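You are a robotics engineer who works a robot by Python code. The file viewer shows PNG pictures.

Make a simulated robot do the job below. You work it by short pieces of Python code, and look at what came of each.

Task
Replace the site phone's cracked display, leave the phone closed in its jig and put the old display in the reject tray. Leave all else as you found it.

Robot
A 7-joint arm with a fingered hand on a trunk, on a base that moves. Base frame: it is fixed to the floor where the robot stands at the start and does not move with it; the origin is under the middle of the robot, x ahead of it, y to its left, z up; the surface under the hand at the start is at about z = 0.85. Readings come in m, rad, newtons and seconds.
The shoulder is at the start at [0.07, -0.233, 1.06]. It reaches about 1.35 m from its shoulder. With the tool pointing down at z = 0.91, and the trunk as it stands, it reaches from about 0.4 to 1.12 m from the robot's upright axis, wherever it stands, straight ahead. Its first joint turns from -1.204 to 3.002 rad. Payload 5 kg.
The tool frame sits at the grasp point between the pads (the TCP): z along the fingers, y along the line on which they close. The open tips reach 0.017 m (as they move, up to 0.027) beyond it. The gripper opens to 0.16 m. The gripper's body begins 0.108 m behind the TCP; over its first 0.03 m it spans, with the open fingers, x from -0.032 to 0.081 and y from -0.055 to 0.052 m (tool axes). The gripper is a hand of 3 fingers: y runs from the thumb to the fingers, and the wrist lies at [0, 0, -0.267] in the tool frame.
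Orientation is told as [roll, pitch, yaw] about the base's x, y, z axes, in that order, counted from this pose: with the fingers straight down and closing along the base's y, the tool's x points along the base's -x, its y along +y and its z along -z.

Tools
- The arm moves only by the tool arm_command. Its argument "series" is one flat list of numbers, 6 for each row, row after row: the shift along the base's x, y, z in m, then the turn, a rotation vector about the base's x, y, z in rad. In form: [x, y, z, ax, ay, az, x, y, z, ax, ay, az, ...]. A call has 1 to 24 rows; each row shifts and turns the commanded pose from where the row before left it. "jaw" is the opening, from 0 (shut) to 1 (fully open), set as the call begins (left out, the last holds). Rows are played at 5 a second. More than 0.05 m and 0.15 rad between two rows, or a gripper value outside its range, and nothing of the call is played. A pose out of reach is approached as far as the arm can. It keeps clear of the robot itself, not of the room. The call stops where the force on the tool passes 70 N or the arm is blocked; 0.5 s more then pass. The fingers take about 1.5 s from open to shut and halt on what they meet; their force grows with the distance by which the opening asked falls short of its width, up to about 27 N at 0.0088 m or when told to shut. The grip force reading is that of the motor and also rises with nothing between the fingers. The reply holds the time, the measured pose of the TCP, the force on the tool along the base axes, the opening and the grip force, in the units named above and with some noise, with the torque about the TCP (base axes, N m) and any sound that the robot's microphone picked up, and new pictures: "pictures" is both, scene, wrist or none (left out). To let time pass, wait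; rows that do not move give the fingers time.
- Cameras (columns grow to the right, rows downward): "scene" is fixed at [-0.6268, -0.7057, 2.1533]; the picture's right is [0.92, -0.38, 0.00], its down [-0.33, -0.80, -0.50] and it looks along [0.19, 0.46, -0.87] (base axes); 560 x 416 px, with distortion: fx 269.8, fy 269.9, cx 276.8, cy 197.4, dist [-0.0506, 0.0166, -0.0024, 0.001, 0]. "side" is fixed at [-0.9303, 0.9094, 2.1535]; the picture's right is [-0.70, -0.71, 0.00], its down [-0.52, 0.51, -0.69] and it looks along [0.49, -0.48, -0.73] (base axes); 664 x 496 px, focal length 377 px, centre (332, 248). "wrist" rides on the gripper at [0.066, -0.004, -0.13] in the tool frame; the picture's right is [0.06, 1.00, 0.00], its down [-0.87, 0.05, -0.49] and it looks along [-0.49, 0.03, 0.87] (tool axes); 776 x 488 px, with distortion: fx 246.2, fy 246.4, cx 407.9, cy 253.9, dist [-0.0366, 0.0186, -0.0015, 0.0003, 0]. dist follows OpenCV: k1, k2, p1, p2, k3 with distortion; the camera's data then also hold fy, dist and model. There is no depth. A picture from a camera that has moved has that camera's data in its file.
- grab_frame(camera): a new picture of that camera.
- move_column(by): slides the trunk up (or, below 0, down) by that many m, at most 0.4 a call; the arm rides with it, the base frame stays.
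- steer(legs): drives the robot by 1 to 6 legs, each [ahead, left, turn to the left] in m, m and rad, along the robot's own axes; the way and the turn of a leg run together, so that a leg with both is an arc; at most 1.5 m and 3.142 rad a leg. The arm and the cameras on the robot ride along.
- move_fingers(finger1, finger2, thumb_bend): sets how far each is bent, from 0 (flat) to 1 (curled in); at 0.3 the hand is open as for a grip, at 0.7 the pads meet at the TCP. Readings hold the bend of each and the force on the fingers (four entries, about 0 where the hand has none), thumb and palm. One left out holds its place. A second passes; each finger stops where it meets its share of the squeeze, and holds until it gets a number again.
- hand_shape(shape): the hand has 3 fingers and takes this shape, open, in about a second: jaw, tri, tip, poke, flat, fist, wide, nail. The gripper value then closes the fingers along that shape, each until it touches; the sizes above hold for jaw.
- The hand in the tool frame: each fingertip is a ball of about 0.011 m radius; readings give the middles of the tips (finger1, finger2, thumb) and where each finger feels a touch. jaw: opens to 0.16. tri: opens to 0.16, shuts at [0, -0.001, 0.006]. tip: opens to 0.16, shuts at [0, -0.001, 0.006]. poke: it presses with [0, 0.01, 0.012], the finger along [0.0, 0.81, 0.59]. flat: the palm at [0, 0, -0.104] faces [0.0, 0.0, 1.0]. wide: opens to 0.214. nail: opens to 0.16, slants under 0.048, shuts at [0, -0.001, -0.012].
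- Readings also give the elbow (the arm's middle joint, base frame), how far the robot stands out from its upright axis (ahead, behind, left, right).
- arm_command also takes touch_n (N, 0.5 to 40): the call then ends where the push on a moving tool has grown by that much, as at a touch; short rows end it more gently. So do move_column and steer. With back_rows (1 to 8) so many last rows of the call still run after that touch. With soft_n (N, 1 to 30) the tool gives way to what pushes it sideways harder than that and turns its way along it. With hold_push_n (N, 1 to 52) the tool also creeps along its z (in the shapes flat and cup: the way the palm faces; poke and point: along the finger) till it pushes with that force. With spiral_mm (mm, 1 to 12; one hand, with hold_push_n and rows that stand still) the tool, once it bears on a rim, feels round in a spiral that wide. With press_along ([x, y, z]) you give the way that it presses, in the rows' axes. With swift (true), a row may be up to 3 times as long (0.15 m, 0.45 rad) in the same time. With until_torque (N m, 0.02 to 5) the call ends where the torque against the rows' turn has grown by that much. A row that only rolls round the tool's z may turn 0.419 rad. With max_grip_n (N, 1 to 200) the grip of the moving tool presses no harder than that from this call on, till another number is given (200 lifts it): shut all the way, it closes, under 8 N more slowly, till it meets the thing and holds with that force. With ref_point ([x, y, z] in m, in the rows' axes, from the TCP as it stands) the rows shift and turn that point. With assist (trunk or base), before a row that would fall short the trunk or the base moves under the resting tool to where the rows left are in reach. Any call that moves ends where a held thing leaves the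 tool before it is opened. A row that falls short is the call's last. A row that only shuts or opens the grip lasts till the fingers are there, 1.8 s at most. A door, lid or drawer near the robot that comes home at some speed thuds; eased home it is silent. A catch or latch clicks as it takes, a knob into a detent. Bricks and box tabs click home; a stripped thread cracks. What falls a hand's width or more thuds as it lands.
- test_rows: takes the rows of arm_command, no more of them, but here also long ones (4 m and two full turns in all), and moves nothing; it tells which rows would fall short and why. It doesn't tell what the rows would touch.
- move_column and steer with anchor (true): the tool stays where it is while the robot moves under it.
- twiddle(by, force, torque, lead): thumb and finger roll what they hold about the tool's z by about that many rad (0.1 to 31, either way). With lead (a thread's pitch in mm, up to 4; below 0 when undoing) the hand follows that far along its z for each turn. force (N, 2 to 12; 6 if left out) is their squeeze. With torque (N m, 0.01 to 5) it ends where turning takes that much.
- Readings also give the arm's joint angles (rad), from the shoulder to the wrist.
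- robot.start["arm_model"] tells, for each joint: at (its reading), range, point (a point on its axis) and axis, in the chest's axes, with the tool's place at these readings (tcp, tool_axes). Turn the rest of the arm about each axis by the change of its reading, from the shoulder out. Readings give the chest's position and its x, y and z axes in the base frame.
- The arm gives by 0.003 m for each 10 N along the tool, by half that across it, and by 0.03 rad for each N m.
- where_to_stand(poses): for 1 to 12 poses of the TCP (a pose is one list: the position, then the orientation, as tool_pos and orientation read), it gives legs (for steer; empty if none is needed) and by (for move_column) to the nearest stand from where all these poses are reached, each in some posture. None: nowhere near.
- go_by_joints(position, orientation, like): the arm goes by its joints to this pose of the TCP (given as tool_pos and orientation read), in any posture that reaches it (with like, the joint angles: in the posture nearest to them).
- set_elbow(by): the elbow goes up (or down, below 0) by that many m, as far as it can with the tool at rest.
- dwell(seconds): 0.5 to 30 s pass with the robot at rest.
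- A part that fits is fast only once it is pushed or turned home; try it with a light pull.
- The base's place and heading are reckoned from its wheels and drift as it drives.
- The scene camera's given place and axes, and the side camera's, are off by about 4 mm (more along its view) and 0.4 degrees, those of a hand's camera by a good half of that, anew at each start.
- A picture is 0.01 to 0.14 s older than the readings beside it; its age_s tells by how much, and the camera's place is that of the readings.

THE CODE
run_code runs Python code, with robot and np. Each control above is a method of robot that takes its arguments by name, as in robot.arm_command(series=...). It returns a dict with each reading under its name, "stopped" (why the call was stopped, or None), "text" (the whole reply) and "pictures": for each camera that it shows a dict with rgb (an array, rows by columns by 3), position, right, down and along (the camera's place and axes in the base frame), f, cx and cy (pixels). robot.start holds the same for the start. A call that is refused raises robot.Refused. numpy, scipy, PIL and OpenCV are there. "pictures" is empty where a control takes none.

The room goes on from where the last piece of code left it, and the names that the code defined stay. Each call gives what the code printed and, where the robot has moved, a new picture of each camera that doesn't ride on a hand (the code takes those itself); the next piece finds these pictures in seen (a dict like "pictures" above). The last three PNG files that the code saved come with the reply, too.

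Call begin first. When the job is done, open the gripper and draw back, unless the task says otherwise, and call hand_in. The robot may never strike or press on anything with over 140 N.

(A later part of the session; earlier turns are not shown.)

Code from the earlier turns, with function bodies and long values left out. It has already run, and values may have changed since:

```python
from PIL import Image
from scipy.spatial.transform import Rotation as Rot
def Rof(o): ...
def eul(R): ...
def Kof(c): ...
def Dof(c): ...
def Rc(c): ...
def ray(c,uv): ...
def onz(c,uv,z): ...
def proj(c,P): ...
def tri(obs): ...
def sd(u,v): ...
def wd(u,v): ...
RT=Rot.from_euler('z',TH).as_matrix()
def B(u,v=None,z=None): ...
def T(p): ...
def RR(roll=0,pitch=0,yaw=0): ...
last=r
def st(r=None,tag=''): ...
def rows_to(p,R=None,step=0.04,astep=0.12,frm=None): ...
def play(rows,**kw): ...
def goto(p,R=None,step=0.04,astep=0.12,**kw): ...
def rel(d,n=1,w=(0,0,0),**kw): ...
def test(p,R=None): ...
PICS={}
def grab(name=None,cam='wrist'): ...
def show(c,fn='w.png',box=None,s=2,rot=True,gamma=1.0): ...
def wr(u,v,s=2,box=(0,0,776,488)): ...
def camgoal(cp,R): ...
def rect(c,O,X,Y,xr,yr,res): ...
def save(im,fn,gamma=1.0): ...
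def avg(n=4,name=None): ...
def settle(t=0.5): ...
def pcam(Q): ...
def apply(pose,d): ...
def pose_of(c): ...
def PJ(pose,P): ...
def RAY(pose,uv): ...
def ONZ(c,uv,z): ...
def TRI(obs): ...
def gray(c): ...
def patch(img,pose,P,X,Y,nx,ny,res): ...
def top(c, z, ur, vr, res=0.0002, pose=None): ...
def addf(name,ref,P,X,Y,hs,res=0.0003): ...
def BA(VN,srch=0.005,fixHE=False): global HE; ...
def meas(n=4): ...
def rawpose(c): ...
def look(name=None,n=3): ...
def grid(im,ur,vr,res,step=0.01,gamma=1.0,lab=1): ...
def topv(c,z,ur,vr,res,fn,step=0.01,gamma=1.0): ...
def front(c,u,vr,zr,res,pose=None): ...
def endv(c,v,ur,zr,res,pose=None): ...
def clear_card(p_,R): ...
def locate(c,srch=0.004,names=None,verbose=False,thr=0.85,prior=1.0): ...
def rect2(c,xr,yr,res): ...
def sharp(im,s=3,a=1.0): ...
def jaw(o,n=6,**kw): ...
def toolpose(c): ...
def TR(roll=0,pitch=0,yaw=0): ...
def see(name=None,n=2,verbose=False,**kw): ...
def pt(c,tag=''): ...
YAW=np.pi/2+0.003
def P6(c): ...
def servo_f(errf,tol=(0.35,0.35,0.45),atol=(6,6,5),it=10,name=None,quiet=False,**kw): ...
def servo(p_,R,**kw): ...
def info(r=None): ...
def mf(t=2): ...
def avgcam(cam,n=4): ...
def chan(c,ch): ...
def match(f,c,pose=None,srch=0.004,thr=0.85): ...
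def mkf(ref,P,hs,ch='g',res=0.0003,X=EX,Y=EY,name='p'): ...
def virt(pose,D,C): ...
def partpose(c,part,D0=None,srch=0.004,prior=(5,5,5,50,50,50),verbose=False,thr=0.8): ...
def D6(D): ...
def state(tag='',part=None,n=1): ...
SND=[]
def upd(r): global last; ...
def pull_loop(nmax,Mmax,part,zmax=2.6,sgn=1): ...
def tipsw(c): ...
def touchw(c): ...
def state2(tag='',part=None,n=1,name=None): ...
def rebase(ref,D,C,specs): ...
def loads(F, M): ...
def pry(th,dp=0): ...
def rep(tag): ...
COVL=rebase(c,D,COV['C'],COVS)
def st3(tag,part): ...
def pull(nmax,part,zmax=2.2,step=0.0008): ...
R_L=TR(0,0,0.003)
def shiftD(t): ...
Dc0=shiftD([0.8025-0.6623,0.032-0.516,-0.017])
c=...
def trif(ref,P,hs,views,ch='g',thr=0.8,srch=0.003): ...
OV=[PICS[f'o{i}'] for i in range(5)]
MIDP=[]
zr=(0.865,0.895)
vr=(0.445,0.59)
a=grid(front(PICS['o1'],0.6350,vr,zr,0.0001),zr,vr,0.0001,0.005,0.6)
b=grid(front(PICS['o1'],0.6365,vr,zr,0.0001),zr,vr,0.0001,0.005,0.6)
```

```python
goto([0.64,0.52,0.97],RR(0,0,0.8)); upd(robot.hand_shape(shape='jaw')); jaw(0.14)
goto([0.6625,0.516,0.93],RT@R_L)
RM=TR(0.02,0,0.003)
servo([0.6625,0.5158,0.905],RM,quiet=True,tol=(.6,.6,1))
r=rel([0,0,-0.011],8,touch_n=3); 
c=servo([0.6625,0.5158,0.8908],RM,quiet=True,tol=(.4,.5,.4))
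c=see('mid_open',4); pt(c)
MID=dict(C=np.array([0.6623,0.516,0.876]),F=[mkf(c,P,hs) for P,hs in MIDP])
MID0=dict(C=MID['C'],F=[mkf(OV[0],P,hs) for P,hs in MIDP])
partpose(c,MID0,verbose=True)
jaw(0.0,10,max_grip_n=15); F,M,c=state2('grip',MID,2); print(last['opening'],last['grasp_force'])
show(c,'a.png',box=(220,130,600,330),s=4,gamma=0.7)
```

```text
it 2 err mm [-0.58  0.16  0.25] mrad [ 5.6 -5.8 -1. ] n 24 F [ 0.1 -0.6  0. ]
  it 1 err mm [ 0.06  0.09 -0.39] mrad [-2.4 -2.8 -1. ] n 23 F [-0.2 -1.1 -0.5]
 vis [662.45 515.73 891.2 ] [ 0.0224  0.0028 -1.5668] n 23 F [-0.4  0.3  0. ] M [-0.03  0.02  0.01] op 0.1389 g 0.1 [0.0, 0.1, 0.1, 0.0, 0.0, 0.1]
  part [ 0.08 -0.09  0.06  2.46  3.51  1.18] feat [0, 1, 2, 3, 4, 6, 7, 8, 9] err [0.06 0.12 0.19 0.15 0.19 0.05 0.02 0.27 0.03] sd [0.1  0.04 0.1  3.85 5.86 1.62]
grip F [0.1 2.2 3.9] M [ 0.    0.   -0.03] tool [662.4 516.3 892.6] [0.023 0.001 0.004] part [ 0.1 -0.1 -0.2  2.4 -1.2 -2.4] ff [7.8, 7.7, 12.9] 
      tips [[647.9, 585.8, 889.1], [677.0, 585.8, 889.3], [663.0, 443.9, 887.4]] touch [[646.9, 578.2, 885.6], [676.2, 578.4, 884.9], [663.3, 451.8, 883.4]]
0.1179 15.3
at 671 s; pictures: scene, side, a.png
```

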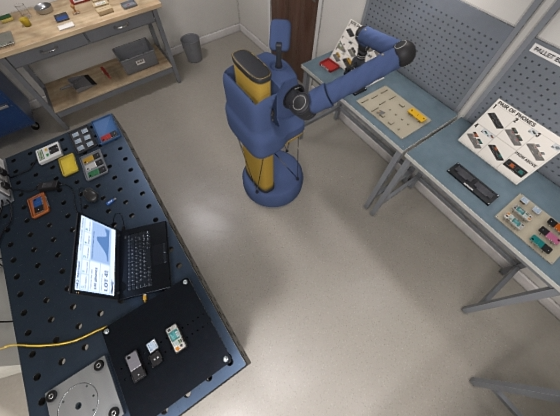

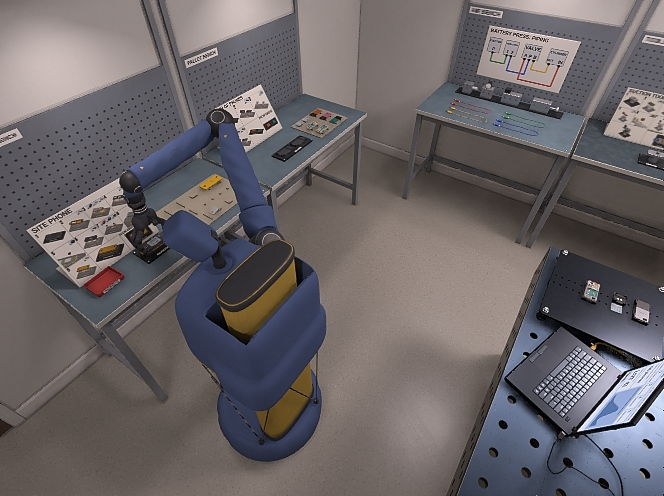

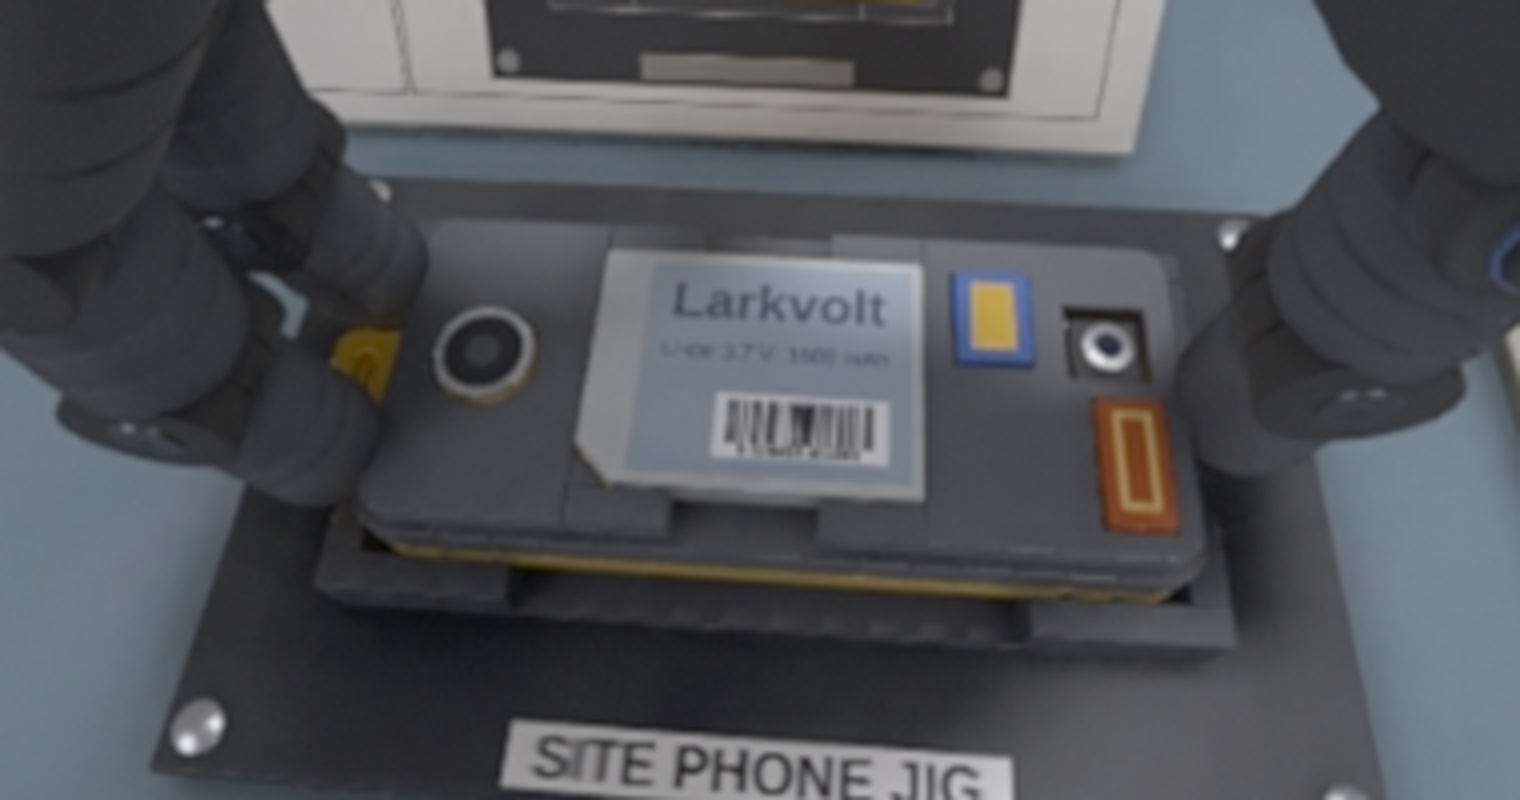

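```python
jaw(0.14)
RM=TR(0.03,0,0.003)
c=servo([0.6626,0.5155,0.8892],RM,quiet=True,tol=(.4,.5,.4)); F,M,c=state2('open',MID,2)
jaw(0.0,10,max_grip_n=15); F,M,c=state2('grip',MID,2); print(last['opening'],last['grasp_force'])
for i in range(4):
    rel([0,0,0.001]); F,M,c=state2('up',MID,2)
print(mf(4))
show(c,'a.png',box=(220,130,600,330),s=4,gamma=0.7)
```

```text
it 2 err mm [-0.15  0.05 -0.02] mrad [-0.3  1.5 -1.1] n 24 F [ 0.5 -0.1  0.5]
open F [-0.3 -0.1 -0.2] M [ 0.03 -0.02  0.  ] tool [662.5 515.4 889.1] [ 0.031 -0.001  0.004] part [ 0.2 -0.1  0.  -2.6 -2.9 -3.3] ff [0.0, 0.0, 0.1] 
      tips [[647.0, 597.1, 886.4], [677.1, 595.6, 886.1], [662.8, 433.7, 882.3]] touch []
grip F [0.3 0.3 2.6] M [ 0.23 -0.01 -0.04] tool [662.6 515.7 890.1] [ 0.037 -0.001  0.004] part [ 0.2 -0.1 -0.  -2.1 -1.4 -2.3] ff [7.0, 6.6, 13.5] 
      tips [[647.0, 586.7, 887.7], [678.0, 586.3, 887.6], [663.2, 441.4, 882.6]] touch [[648.2, 579.0, 883.6], [677.1, 579.6, 882.7], [662.8, 451.4, 883.1]]
0.1206 15.1
up F [-0.2  0.8  1.3] M [ 0.19 -0.01 -0.01] tool [662.7 515.5 890.3] [ 0.038 -0.001  0.004] part [ 0.3 -0.1 -0.  -3.6 -0.3 -2.9] ff [7.0, 6.7, 13.2] 
      tips [[647.1, 586.4, 887.9], [678.1, 586.1, 887.8], [662.7, 443.1, 883.6]] touch [[647.6, 580.1, 883.3], [677.2, 579.6, 883.6], [662.9, 451.9, 884.5]]
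up F [-0.4  0.7  0.9] M [ 0.17 -0.   -0.01] tool [662.7 515.3 891.3] [ 0.036 -0.002  0.004] part [  0.3  -0.1   0.4 -11.   -5.7  -3.7] ff [6.9, 6.4, 12.6] 
      tips [[647.2, 586.2, 888.7], [677.4, 586.3, 888.9], [662.7, 442.8, 884.6]] touch [[647.4, 579.1, 885.1], [678.0, 578.3, 884.4], [663.2, 451.3, 884.6]]
up F [-0.5  1.5 -0.7] M [ 0.16 -0.02  0.01] tool [662.8 515.1 891.8] [ 0.035 -0.001  0.004] part [  0.3  -0.1   0.5 -13.2  -2.3  -4.3] ff [6.9, 6.5, 12.1] 
      tips [[647.2, 586.1, 889.2], [677.4, 586.2, 889.3], [662.8, 442.7, 885.3]] touch [[647.5, 578.3, 885.9], [677.4, 578.6, 886.7], [662.7, 451.6, 884.4]]
up F [-0.3  1.8 -2. ] M [ 0.09  0.04 -0.02] tool [662.9 515.1 893. ] [ 0.033 -0.     0.004] part [  0.3  -0.1   1.5 -14.1   6.   -4.3] ff [7.2, 6.4, 11.9] 
      tips [[647.3, 586.0, 890.3], [677.5, 586.1, 890.4], [662.9, 442.6, 886.6]] touch [[647.2, 578.4, 887.7], [677.3, 578.9, 887.3], [663.8, 451.0, 885.5]]
[-0.5809  2.1176 -1.76  ]
at 692 s; pictures: scene, side, a.png
```

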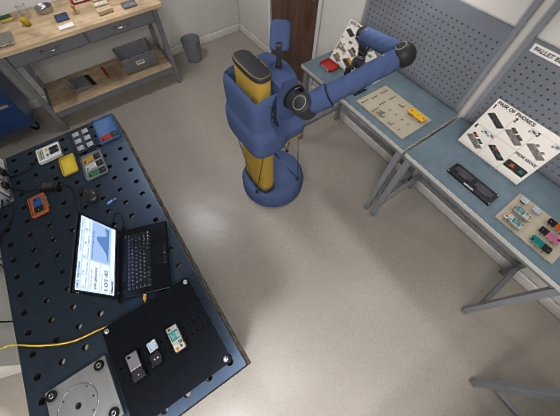

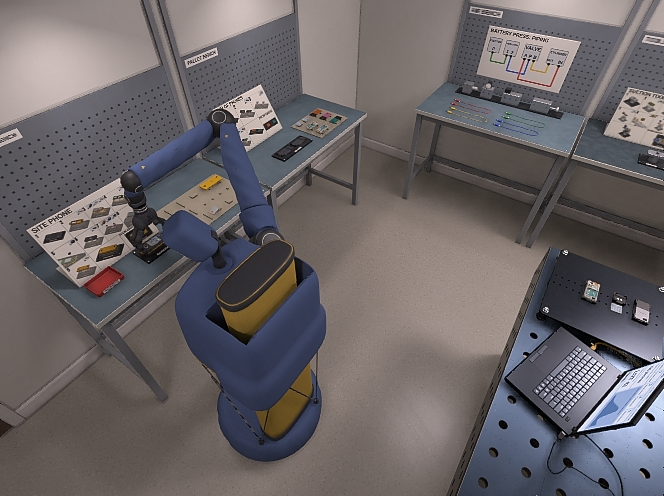

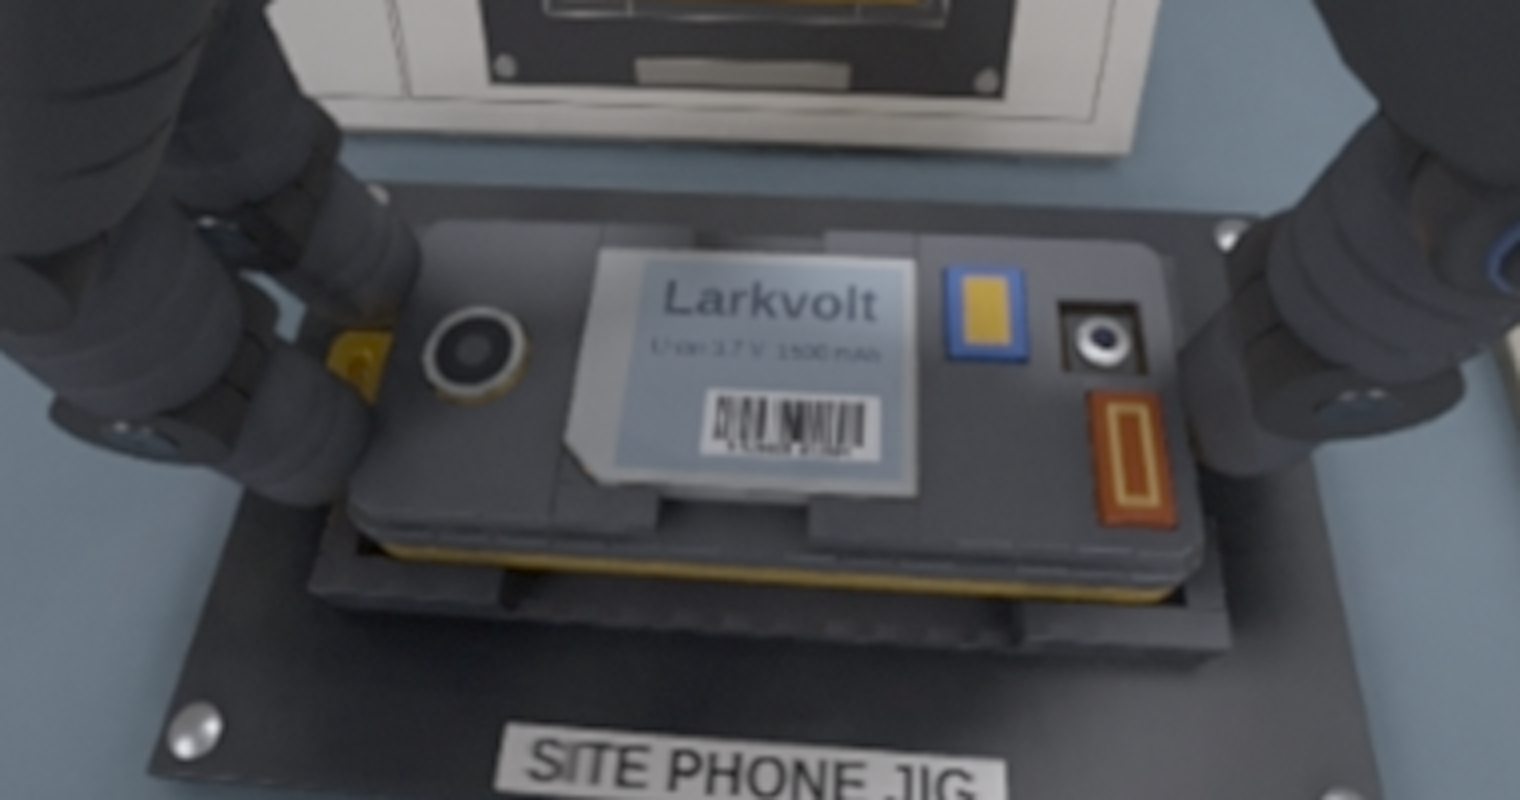

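```python
rel([0,0,-0.004],4); jaw(0.14)
c=servo([0.6626,0.516,0.8886],RM,quiet=True,tol=(.4,.5,.4)); F,M,c=state2('open',MID,2)
jaw(0.110,10,max_grip_n=200); F,M,c=state2('grip',MID,2); print(last['opening'],last['grasp_force'])
for i in range(6):
    rel([0,0,0],1,[0,0,0.018]); F,M,d=st3('tw',MID)
    if abs(M[2])>1.2: break
F,M,c=state2('twisted',MID,2)
```

```text
it 2 err mm [-0.15 -0.11  0.13] mrad [-0.7  1.3 -1.2] n 24 F [-0.7 -0.2 -0.1]
open F [-0.1  0.1  0. ] M [0.02 0.01 0.01] tool [662.8 516.1 888.5] [ 0.031 -0.001  0.004] part [ 0.2  0.2 -0.  -1.6 -3.6 -1.8] ff [0.1, 0.0, 0.0] 
      tips [[647.2, 597.0, 885.5], [677.6, 597.0, 885.9], [663.3, 434.7, 882.0]] touch []
grip F [0.1 2.9 0.2] M [-0.03  0.01 -0.02] tool [662.8 516.7 888.8] [ 0.03  -0.001  0.004] part [ 0.2 -0.  -0.   0.4 -0.5 -1.9] ff [14.0, 13.5, 24.8] 
      tips [[648.1, 589.5, 886.1], [676.9, 588.7, 886.5], [663.9, 443.4, 881.1]] touch [[652.0, 594.6, 874.4], [672.4, 594.2, 874.4], [662.9, 450.7, 882.4]]
0.1225 26.9
tw F [-1.3  3.1  0.5] M [ 0.    0.   -0.21] tool [662.6 516.9 888.7] [ 0.029 -0.     0.014] part [-0.2  0.1 -0.1 -0.8 -1.2  6.3] ff [14.1, 13.3, 24.9]
tw F [ 0.7  4.5 -0. ] M [-0.04 -0.02 -0.56] tool [662.7 516.7 888.8] [ 0.03  -0.001  0.017] part [-0.2  0.1 -0.   0.5 -1.6  7.3] ff [14.9, 14.4, 24.2]
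tw F [-1.1  2.8  3.2] M [-0.01  0.02 -0.89] tool [662.5 516.4 888.7] [ 0.032 -0.001  0.03 ] part [-0.1  0.1 -0.2  0.3 -7.4  8.7] ff [12.8, 13.9, 24.3]
tw F [-2.7  2.4  3.5] M [ 0.05  0.02 -1.18] tool [662.4 516.5 888.8] [ 0.031 -0.005  0.038] part [-0.2  0.1 -0.1  1.3  0.7  8.4] ff [13.5, 13.6, 24.3]
tw F [-2.3  2.9  3.5] M [ 0.17  0.04 -1.42] tool [662.3 516.4 889. ] [0.03  0.002 0.045] part [-0.2  0.1 -0.  -0.7 -1.6  7.8] ff [13.4, 13.9, 24.5]
twisted F [-2.5  2.7  3.2] M [ 0.16  0.06 -1.46] tool [662.3 516.4 889. ] [0.03  0.002 0.045] part [-0.2  0.1 -0.  -0.8 -2.2  7.9] ff [13.4, 13.9, 24.5] 
      tips [[643.6, 586.0, 886.3], [673.3, 588.9, 886.7], [665.8, 443.7, 881.6]] touch [[644.4, 580.8, 884.0], [668.4, 593.9, 875.5], [665.3, 451.3, 882.3]]
at 712 s; pictures: scene, side
```

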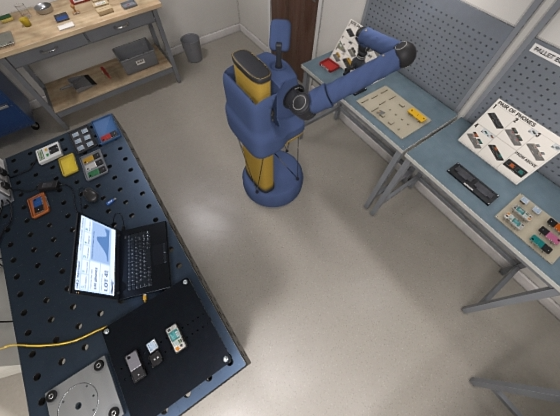

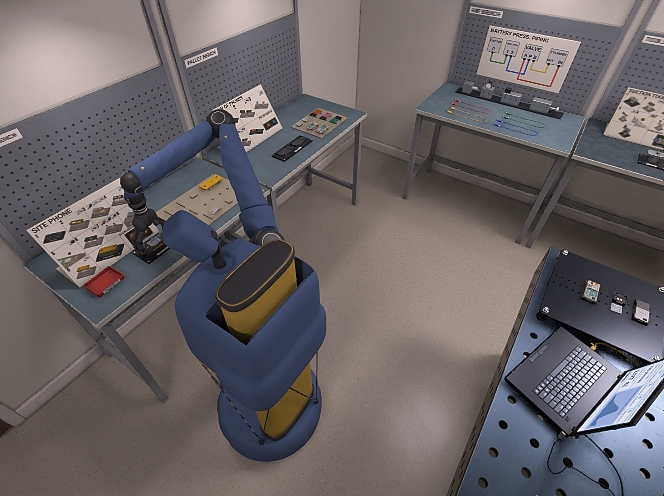

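```python
rel([0,0,0],5,[0,0,-0.088]); jaw(0.14)
c=servo([0.6626,0.5155,0.8896],RM,quiet=True,tol=(.4,.5,.3)); F,M,c=state2('open',MID,2)
jaw(0.110,10,max_grip_n=200); F,M,c=state2('grip',MID,2); print(last['opening'],last['grasp_force'])
```

```text
it 3 err mm [-0.26  0.39 -0.16] mrad [ 1.9 -5.1  1.2] n 23 F [0.5 0.2 0.4]
open F [ 0.2  0.2 -0.1] M [-0.01 -0.01  0.01] tool [662.2 515.3 889.5] [0.028 0.004 0.002] part [ 0.3 -0.1 -0.  -2.8 -0.8 -3.7] ff [0.0, 0.0, 0.1] 
      tips [[646.6, 596.6, 886.5], [676.9, 594.9, 885.7], [662.3, 433.2, 882.7]] touch []
grip F [-0.5 -0.6  4.7] M [ 0.24 -0.02 -0.03] tool [662.2 515.5 891.2] [0.036 0.004 0.002] part [ 0.3 -0.  -0.2 -3.3 -2.  -3.8] ff [12.3, 12.3, 25.2] 
      tips [[647.3, 586.0, 888.7], [676.7, 585.3, 888.3], [662.1, 442.0, 883.9]] touch [[647.2, 578.1, 884.4], [676.8, 578.6, 884.9], [662.1, 451.3, 883.9]]
0.119 27.1
at 725 s; pictures: scene, side
```

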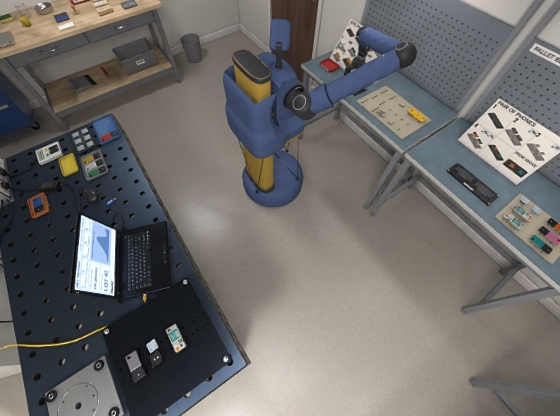

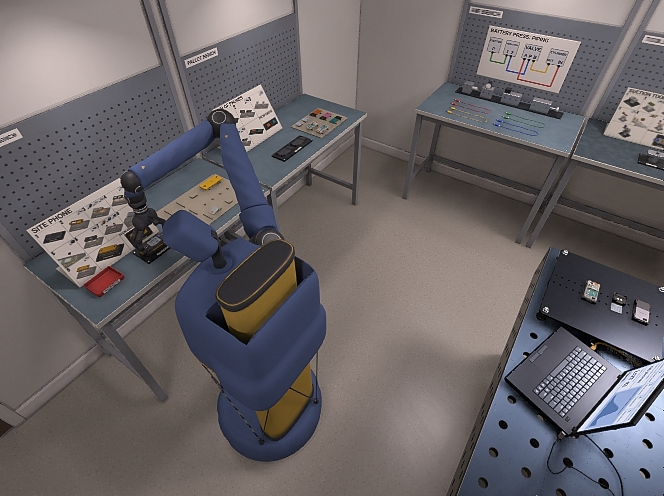

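```python
for i in range(6):
    rel([0,0,0],1,[0,0,0.018]); F,M,d=st3('tw',MID)
    if abs(M[2])>1.2: break
def pull2(nmax,part,zmax=2.4,step=0.0007,opmin=0.1162):
    n0=len(SND); Fp=None; zp=None
    for i in range(nmax):
        r=rel([0,0,step]); F0=T(r['contact_force'])
        if len(SND)>n0: print('sound'); st3('after',part); break
        F,M,d=st3('up %.1f op %.4f'%(F0[2],r['opening']),part)
        if d is None or len(SND)>n0 or d[2]>zmax or last['opening']<opmin or (Fp is not None and (F[2]-Fp>2.5 or d[2]-zp>1.5)): break
        Fp=F[2]; zp=d[2]
pull2(14,MID)
F,M,c=state2('end',MID,2)
```

```text
tw F [-3.1 -1.9  5.4] M [ 0.26  0.05 -0.24] tool [662.5 515.8 891. ] [ 0.04  -0.002  0.011] part [ 0.2  0.1 -0.2 -2.2 -2.  -0.9] ff [12.2, 12.0, 25.6]
tw F [-2.9  0.3  3.9] M [ 0.22  0.05 -0.4 ] tool [662.2 515.6 891.5] [ 0.035 -0.002  0.024] part [-0.2  0.1 -0.1 -3.1 -1.9  6.1] ff [13.3, 12.3, 24.5]
tw F [-3.4 -1.1  4. ] M [ 0.14  0.02 -0.75] tool [662.5 515.9 891.7] [0.036 0.001 0.036] part [-0.1  0.1 -0.1 -2.9 -5.3  7.2] ff [12.3, 11.6, 23.9]
tw F [-2.2  0.6  5.9] M [ 0.23  0.02 -1.03] tool [662.4 515.8 891.5] [0.037 0.004 0.045] part [-0.2  0.2 -0.2 -4.1 -5.3  7.6] ff [13.5, 12.3, 23.9]
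tw F [-1.5  1.4  5.5] M [ 0.22  0.07 -1.16] tool [662.7 515.7 891.5] [ 0.038 -0.002  0.053] part [-0.2  0.1 -0.2 -2.9 -4.7  7.7] ff [14.6, 11.7, 24.0]
tw F [0.5 0.4 5.8] M [ 0.05  0.01 -1.32] tool [663.3 515.9 891.9] [ 0.036 -0.     0.069] part [-0.1  0.1 -0.2 -4.2 -7.3  8.3] ff [14.3, 11.1, 24.0]
up 3.3 op 0.1182 F [1.1 0.5 3.9] M [-0.07  0.04 -1.22] tool [663.2 515.9 892.2] [ 0.033 -0.001  0.07 ] part [-0.2  0.1 -0.2 -3.9 -5.   7.7] ff [14.0, 10.8, 23.0]
up 3.2 op 0.1181 F [1.5 0.7 3.1] M [-0.12  0.01 -1.23] tool [663.2 516.  892.4] [ 0.031 -0.002  0.071] part [-0.2  0.1 -0.3 -3.1 -4.1  7.3] ff [13.6, 10.6, 22.4]
up 1.5 op 0.1181 F [3.1 1.1 2.5] M [-0.35 -0.06 -1.08] tool [663.3 516.2 893.4] [ 0.024 -0.003  0.076] part [-0.2  0.1 -0.1  0.5 -3.   6.7] ff [12.7, 10.9, 20.8]
up 1.6 op 0.1173 F [4.5 2.4 2.6] M [-0.32 -0.05 -1.06] tool [663.3 516.1 893.5] [ 0.024 -0.003  0.077] part [-0.2  0.1 -0.1  2.9 -3.7  6.8] ff [12.3, 10.6, 20.1]
up 1.8 op 0.1173 F [4.6 2.9 1.5] M [-0.41 -0.03 -1.02] tool [663.4 516.1 894.5] [ 0.023 -0.002  0.079] part [-0.2  0.   0.3  7.2 -6.5  5.5] ff [11.7, 9.6, 18.8]
up 0.8 op 0.1170 F [5.  2.3 0.5] M [-0.32 -0.06 -0.97] tool [663.4 516.  894.8] [ 0.025 -0.002  0.08 ] part [-0.2 -0.   0.5 10.1 -8.4  5.6] ff [11.4, 9.2, 18.7]
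up 0.4 op 0.1170 F [4.4 2.7 0.3] M [-0.27 -0.02 -0.98] tool [663.4 516.  895.1] [ 0.027 -0.002  0.081] part [ -0.2   0.    0.7  13.5 -10.9   6. ] ff [11.4, 9.2, 18.5]
up -2.0 op 0.1169 F [ 4.6  3.  -1.4] M [-0.19 -0.04 -0.95] tool [663.3 516.  895.6] [ 0.028 -0.003  0.081] part [ -0.3   0.    0.9  16.5 -17.    6. ] ff [11.1, 9.2, 18.1]
up -1.3 op 0.1169 F [ 4.4  2.5 -1. ] M [-0.16 -0.04 -0.96] tool [663.2 515.9 895.7] [ 0.029 -0.004  0.081] part [ -0.3   0.    1.1  18.3 -18.7   5.9] ff [11.2, 9.2, 18.4]
up -1.9 op 0.1169 F [ 5.   2.9 -2. ] M [-0.11 -0.06 -0.9 ] tool [663.2 515.9 896.2] [ 0.031 -0.002  0.082] part [ -0.3  -0.    1.5  21.4 -20.7   6.5] ff [10.9, 9.1, 17.9]
up -2.5 op 0.1169 F [ 4.9  2.6 -1.7] M [-0.08 -0.04 -0.94] tool [663.1 515.8 896.6] [ 0.032 -0.002  0.083] part [ -0.3  -0.    1.8  22.9 -25.    5.9] ff [10.7, 9.3, 17.7]
up -2.7 op 0.1170 F [ 2.8  0.9 -1.9] M [ 0.01 -0.03 -0.83] tool [663.  515.9 897.3] [ 0.033 -0.     0.085] part [ -0.4   0.    2.4  25.8 -36.5   7.8] ff [10.2, 9.1, 18.2]
up -4.0 op 0.1170 F [ 2.7  1.1 -3.5] M [ 0.05 -0.07 -0.77] tool [662.8 515.9 897.9] [ 0.035 -0.001  0.086] part [ -0.5   0.    2.8  30.  -41.4   8.6] ff [9.6, 8.9, 18.0]
end F [ 2.5  0.7 -3.2] M [ 0.07 -0.   -0.82] tool [662.8 516.  898. ] [ 0.036 -0.002  0.086] part [ -0.5   0.1   2.9  32.3 -46.2   8.9] ff [9.6, 8.7, 18.1] 
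      tips [[642.0, 585.0, 895.4], [671.9, 585.3, 895.2], [669.0, 444.8, 890.7]] touch [[641.3, 576.6, 892.2], [672.5, 578.0, 892.4], [668.8, 453.1, 888.3]]
at 755 s; pictures: scene, side
```

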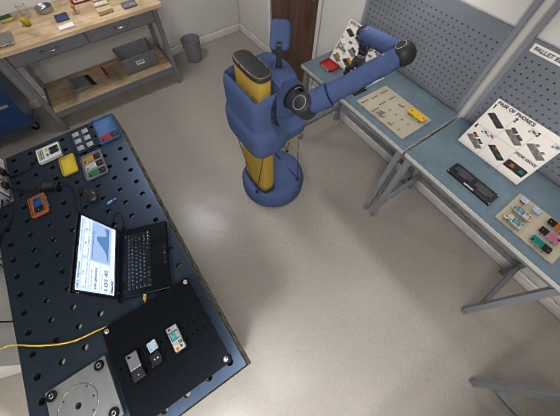

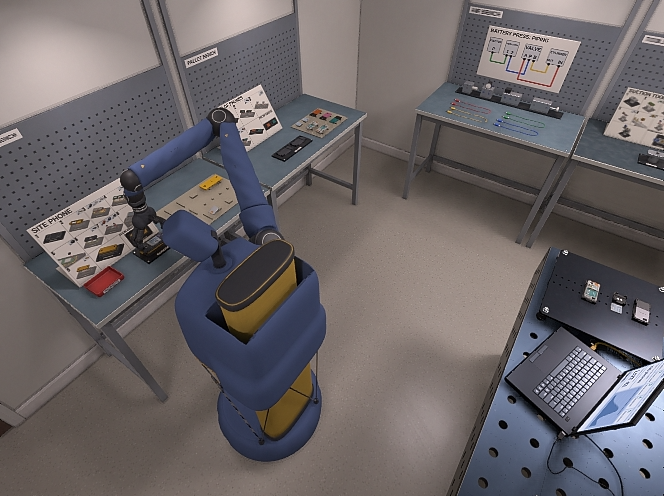

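```python
rel([0,0,-0.0045],6); st3('down',MID)
rel([0.0008,0,-0.001],4,[0,0,-0.03]); st3('untw',MID)
rel([0,0,-0.001],2,[0,0,-0.008]); st3('untw',MID)
jaw(0.14); F,M,c=state2('open',MID,3); partpose(c,MID,verbose=True)
show(c,'a.png',box=(220,130,600,330),s=4,gamma=0.7)
```

```text
down F [4.6 2.2 4.2] M [ 0.    0.02 -0.8 ] tool [663.1 515.9 896.5] [ 0.035 -0.001  0.086] part [ -0.3   0.    1.8  28.6 -10.8   8.6] ff [11.9, 8.9, 18.7]
untw F [2.6 1.1 5.9] M [-0.31  0.   -0.29] tool [663.6 516.2 895.2] [ 0.024 -0.001  0.074] part [-0.2  0.   0.5 13.4 -6.   5.8] ff [11.3, 8.4, 19.8]
untw F [1.9 3.1 4.6] M [-0.25 -0.01 -0.17] tool [663.4 516.  894.9] [ 0.018 -0.001  0.07 ] part [-0.2 -0.   0.1  6.5 -2.7  4.3] ff [11.8, 9.4, 18.8]
open F [-0.  -0.1 -0.2] M [-0.03  0.01 -0.02] tool [663.6 515.9 894.9] [0.015 0.001 0.068] part [-0.2  0.1 -0.1 -2.1 -2.   1.5] ff [0.1, 0.0, 0.0] 
      tips [[643.2, 596.0, 891.0], [673.0, 596.8, 891.2], [669.2, 433.8, 889.2]] touch []
  part [-0.15  0.06 -0.1  -2.12 -1.99  1.52] feat [0, 1, 2, 3, 4, 5, 6, 7, 8, 9] err [0.04 0.02 0.05 0.01 0.07 0.01 0.05 0.32 0.05 0.1 ] sd [0.09 0.04 0.1  3.38 4.92 1.52]
at 766 s; pictures: scene, side, a.png
```

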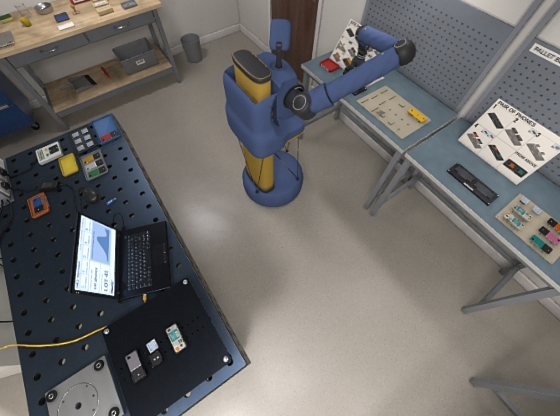

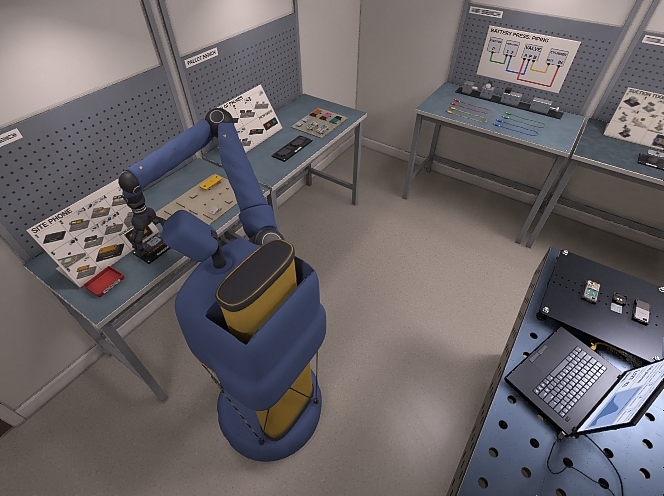

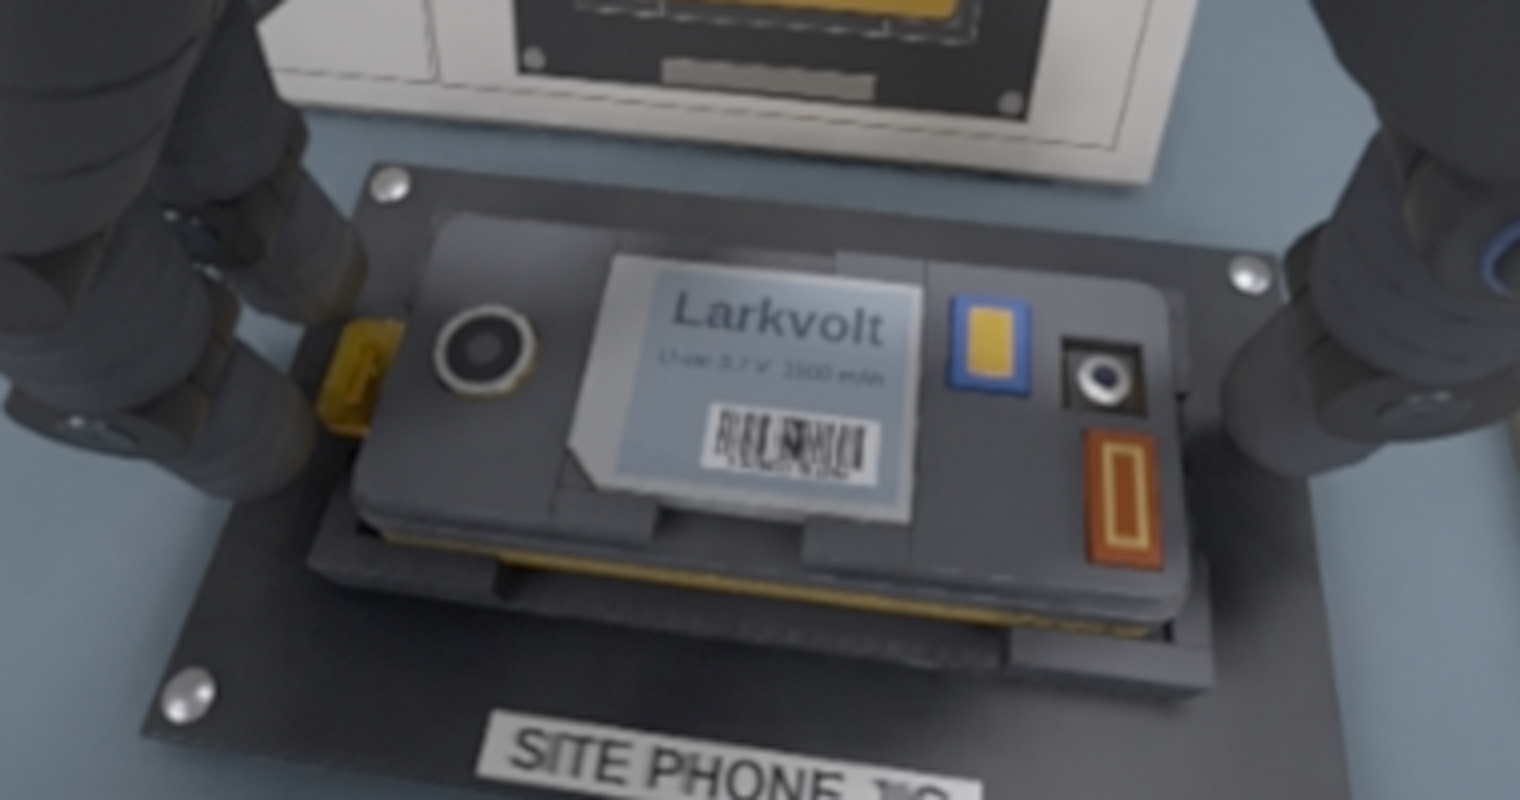

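```python
rel([0,0,0.06],6); jaw(0.07)
goto([0.65,0.516,0.96],RR(0,0,0.8)); goto([0.6623,0.516,0.93],RT@TR(0,0,YAW))
RW=TR(0,0,YAW)
servo([0.6623,0.516,0.905],RW,quiet=True,tol=(.8,.8,1))
r=rel([0,0,-0.016],8,touch_n=3); 
c=servo([0.6623,0.516,0.8862],RW,quiet=True,tol=(.4,.6,.4))
c=see('midw_open',4); pt(c)
D=partpose(c,MID0,verbose=True,prior=(5,5,0.05,0.5,0.5,50))
MIDW=rebase(c,D,MID['C'],MIDP)
jaw(0.0,10,max_grip_n=200); F,M,c=state2('grip',MIDW,2); print(last['opening'],last['grasp_force'])
show(c,'a.png',box=(260,60,580,330),s=4,gamma=0.7)
```

```text
it 3 err mm [0.39 0.11 0.54] mrad [ 1.1  2.1 -0.8] n 14 F [ 0.9  0.4 -0.3]
  it 4 err mm [0.02 0.41 0.38] mrad [ 0.9  1.3 -2. ] n 14 F [-0.1  0.1  0.1]
 vis [662.27 515.59 885.82] [-0.0013  0.001   0.005 ] n 14 F [-1.5  0.4  0.5] M [ 0.01 -0.   -0.02] op 0.0693 g 0.0 [0.1, 0.1, 0.0, 0.0, 0.0, 0.0]
  part [-0.22  0.01 -0.02 -0.01 -0.02  4.35] feat [0, 1, 2, 3, 4, 7, 8, 9] err [0.06 0.04 0.12 0.08 0.17 0.18 0.2  0.16] sd [0.03 0.04 0.05 0.49 0.5  0.91]
grip F [ 0.6  0.2 -0.1] M [-0.01  0.01 -0.01] tool [662.3 515.6 885.4] [-0.002  0.001  1.575] part [-0.5  0.   0.1  0.3 -8.8  2. ] ff [12.3, 12.4, 25.2] 
      tips [[626.3, 500.8, 880.3], [626.9, 530.0, 880.5], [697.8, 515.4, 882.8]] touch [[633.9, 501.0, 880.1], [634.3, 530.3, 880.1], [690.4, 515.6, 881.4]]
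0.0505 27.5
at 789 s; pictures: scene, side, a.png
```

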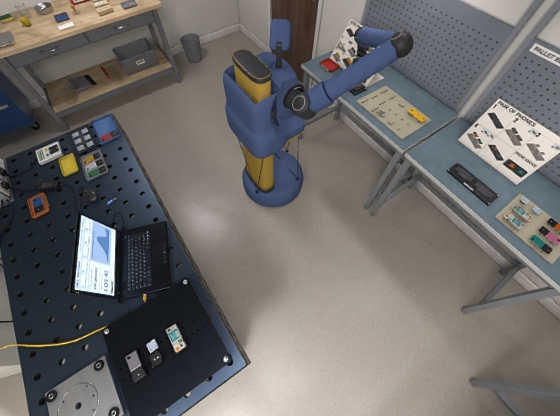

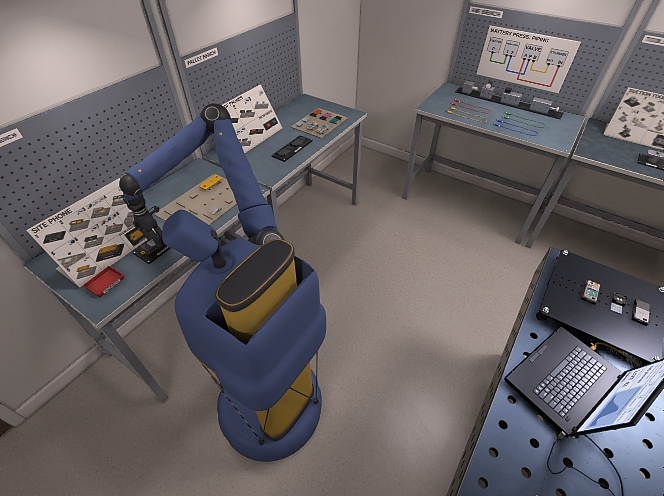

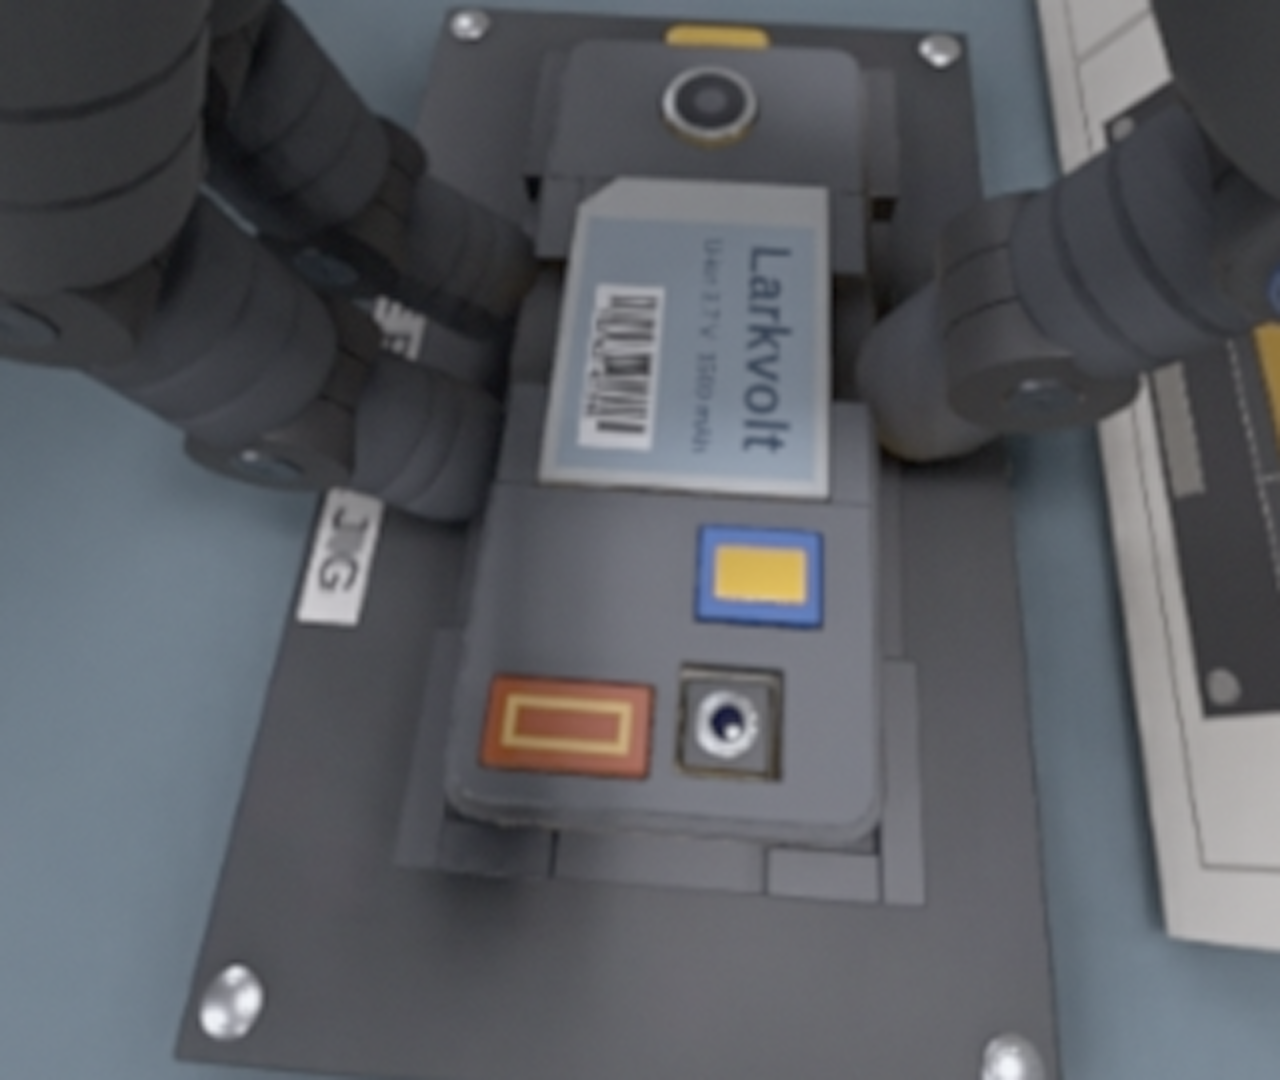

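```python
jaw(0.066)
def RY(a): return Rot.from_rotvec([0,a,0]).as_matrix()
def RX(a): return Rot.from_rotvec([a,0,0]).as_matrix()
RW2=RY(0.016)@RW
c=servo([0.6623,0.516,0.8867],RW2,quiet=True,tol=(.4,.6,.35))
jaw(0.0,10,max_grip_n=200); F,M,c=state2('grip',MIDW,3,'midw_g')
def st4(tag,part):
    F=mf(0.6); M=T(last['moment']); c=see(n=1); D=partpose(c,part,srch=0.005)
    d=D6(D) if D else None
    print(tag,'F',np.round(F,1),'M',M.round(2),'tool',np.round(P6(c)-[662.3,516,886.7,0,0,0],1),'part',np.round(d,1) if D else None,'ff',[last['finger forces'][i] for i in(0,1,4)],last['opening']); return F,M,d
Mp=0
for i in range(12):
    rel([0,0,0],1,[0,0,0.018]); F,M,d=st4('tw',MIDW)
    if abs(M[2])>1.25 or (i>3 and abs(M[2])-Mp<0.04): break
    Mp=abs(M[2])
```

```text
it 2 err mm [ 0.01  0.04 -0.32] mrad [-1.7  1.  -0.7] n 14 F [-0.8  1.1  0.7]
grip F [ 0.3 -0.  -0.1] M [-0.03 -0.01  0.  ] tool [662.5 516.  886.3] [ 0.015 -0.     1.575] part [-0.5  0.   0.1 -0.8 -1.4  2.3] ff [12.4, 12.5, 25.2] 
      tips [[626.6, 501.1, 881.7], [626.7, 530.7, 881.9], [698.2, 516.4, 882.4]] touch [[634.3, 500.8, 880.9], [634.5, 531.0, 881.2], [690.7, 516.2, 883.0]]
tw F [ 2.4 -0.2  0.3] M [ 0.   -0.04 -0.12] tool [-0.2  0.2  0.   1.3 14.9 10.6] part [-0.7  0.1  0.4 -5.9 -2.7  1.1] ff [12.5, 11.9, 26.9] 0.0512
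tw F [ 2.5 -0.4  0.1] M [-0.05 -0.01 -0.24] tool [ 0.2  0.5 -0.1  2.9 16.2 28.8] part [-0.3  0.4  0.2 -0.8 -2.5  7.3] ff [12.6, 12.0, 27.1] 0.051
tw F [ 2.1 -0.9 -0.2] M [ 0.    0.01 -0.35] tool [ 0.   0.6  0.3  3.  15.8 38.4] part [-0.5  0.5  0.6 -3.1 -1.6  5.8] ff [12.8, 12.0, 27.1] 0.051
tw F [ 0.4 -1.2 -0.2] M [-0.02 -0.02 -0.53] tool [ 0.2  0.6  0.3  1.8 14.3 55.6] part [-0.3  0.4  0.5 -0.7 -6.2  8.1] ff [13.2, 11.9, 27.3] 0.051
tw F [-0.2 -1.9  0.1] M [ 0.01  0.01 -0.69] tool [ 0.2  0.5  0.5  2.  17.9 68.2] part [-0.4  0.4  0.7 -2.4 -0.7  8.4] ff [15.2, 12.2, 26.6] 0.0509
tw F [-0.3 -2.4 -0.2] M [-0.02  0.02 -0.79] tool [ 0.3  0.9  0.1  0.8 17.9 79.7] part [-0.3  0.5  0.4 -4.9 -2.3  8.3] ff [15.9, 11.9, 27.6] 0.0509
tw F [-1.4  0.6  0. ] M [ 0.01 -0.01 -0.93] tool [ 0.2  0.6  0.5 -2.9 13.6 94.4] part [-0.4  0.5  0.6 -1.3 -2.9  7.7] ff [16.9, 12.3, 27.4] 0.0509
tw F [-2.7 -0.2 -0.4] M [ 0.01  0.04 -1.08] tool [  0.5   0.9   0.   -2.1  14.4 107.5] part [-0.3  0.5  0.3 -1.3 -3.9  8.5] ff [17.2, 12.8, 26.9] 0.051
tw F [ 0.6 -0.   0. ] M [-0.02 -0.01 -1.15] tool [  0.1   0.9   0.3  -1.6  15.  124.8] part [-0.3  0.5  0.5 -2.5 -5.3  8. ] ff [17.2, 11.4, 29.6] 0.051
tw F [-0.1  1.1  0.2] M [ 0.02  0.04 -1.27] tool [  0.1   0.6   0.4  -1.1  18.5 139.9] part [-0.4  0.3  0.9 -6.1 -0.6  8.1] ff [18.4, 11.8, 29.7] 0.0513
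at 813 s; pictures: scene, side
```

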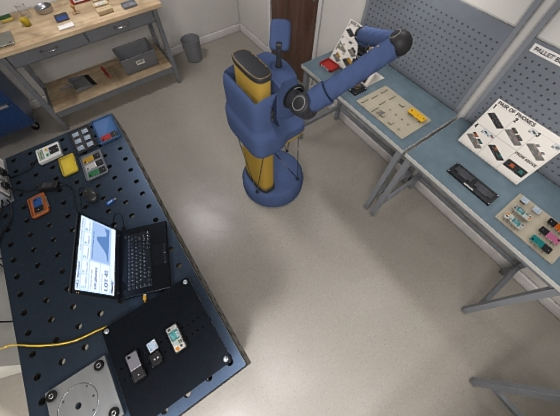

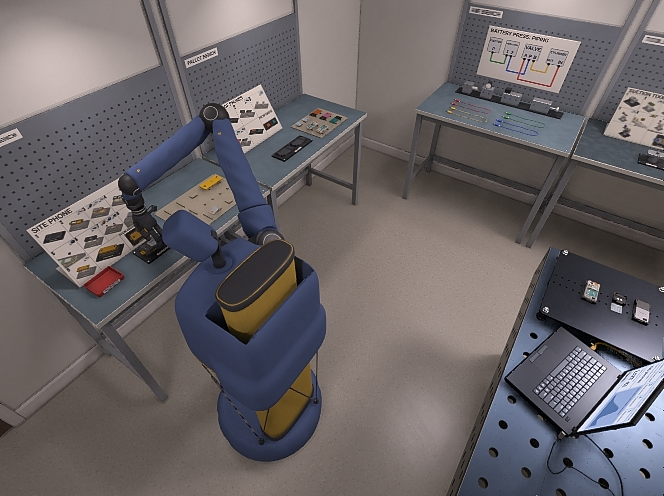

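```python
def pull3(nmax,part,zmax=2.4,step=0.0006):
    n0=len(SND); Fp=None; zp=None
    for i in range(nmax):
        r=rel([0,0,step]); F0=T(r['contact_force'])
        F,M,d=st4('up %.1f'%F0[2],part)
        if d is None or len(SND)>n0 or d[2]>zmax or (Fp is not None and (F[2]-Fp>2.5 or d[2]-zp>1.5)): break
        Fp=F[2]; zp=d[2]
pull3(12,MIDW)
```

```text
up 1.1 F [-0.9  0.1 -0.3] M [-0.01  0.03 -1.22] tool [  0.2   0.7   0.7  -1.3  18.7 141.7] part [-0.4  0.3  0.9 -6.2  1.9  8.1] ff [18.5, 11.9, 29.0] 0.0513
up 0.7 F [-1.7  1.1 -0.1] M [-0.01 -0.03 -1.23] tool [  0.2   0.7   0.7  -1.5  19.4 141.7] part [-0.4  0.3  1.  -6.5  2.6  8.1] ff [18.5, 11.9, 28.9] 0.0513
up -2.1 F [-2.8  1.4 -2.4] M [-0.   -0.01 -1.05] tool [  0.4   1.4   0.7  -0.9  17.9 148.3] part [-0.3  0.4  0.7 -7.2  3.9  7.9] ff [18.5, 11.9, 27.7] 0.0516
up -2.6 F [ 0.9  0.2 -2.4] M [-0.02 -0.04 -0.95] tool [  0.1   1.4   1.   -1.   16.6 149.1] part [-0.3  0.4  0.8 -6.1  1.5  8.1] ff [17.5, 11.5, 28.3] 0.0511
up -2.4 F [-1.7  1.4 -2.6] M [ 0.02  0.03 -0.92] tool [ -0.1   1.2   1.4  -1.6  17.  148.9] part [ -0.3   0.3   0.9 -11.1   7.6   7.3] ff [17.3, 11.0, 26.5] 0.0501
up -5.6 F [-1.9  1.3 -5.2] M [ 0.    0.02 -0.92] tool [ -0.    0.9   2.4  -0.6  16.6 149.8] part [-0.3  0.1  1.8 -3.5 11.4  7.5] ff [17.1, 11.0, 26.4] 0.05
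up -5.8 F [-1.8  1.1 -5.1] M [ 0.03  0.   -0.95] tool [ -0.1   0.9   2.4  -0.6  16.7 149.9] part [-0.3  0.1  1.8 -3.7 12.4  7.6] ff [16.9, 10.9, 26.4] 0.05
up -5.1 F [ 0.2  0.8 -5.3] M [ 0.    0.   -0.88] tool [ -0.4   1.1   3.7  -0.5  16.8 151.6] part [ -0.3   0.2   3.  -19.2   9.4   8.8] ff [16.3, 10.6, 27.5] 0.0498
at 825 s; pictures: scene, side
```

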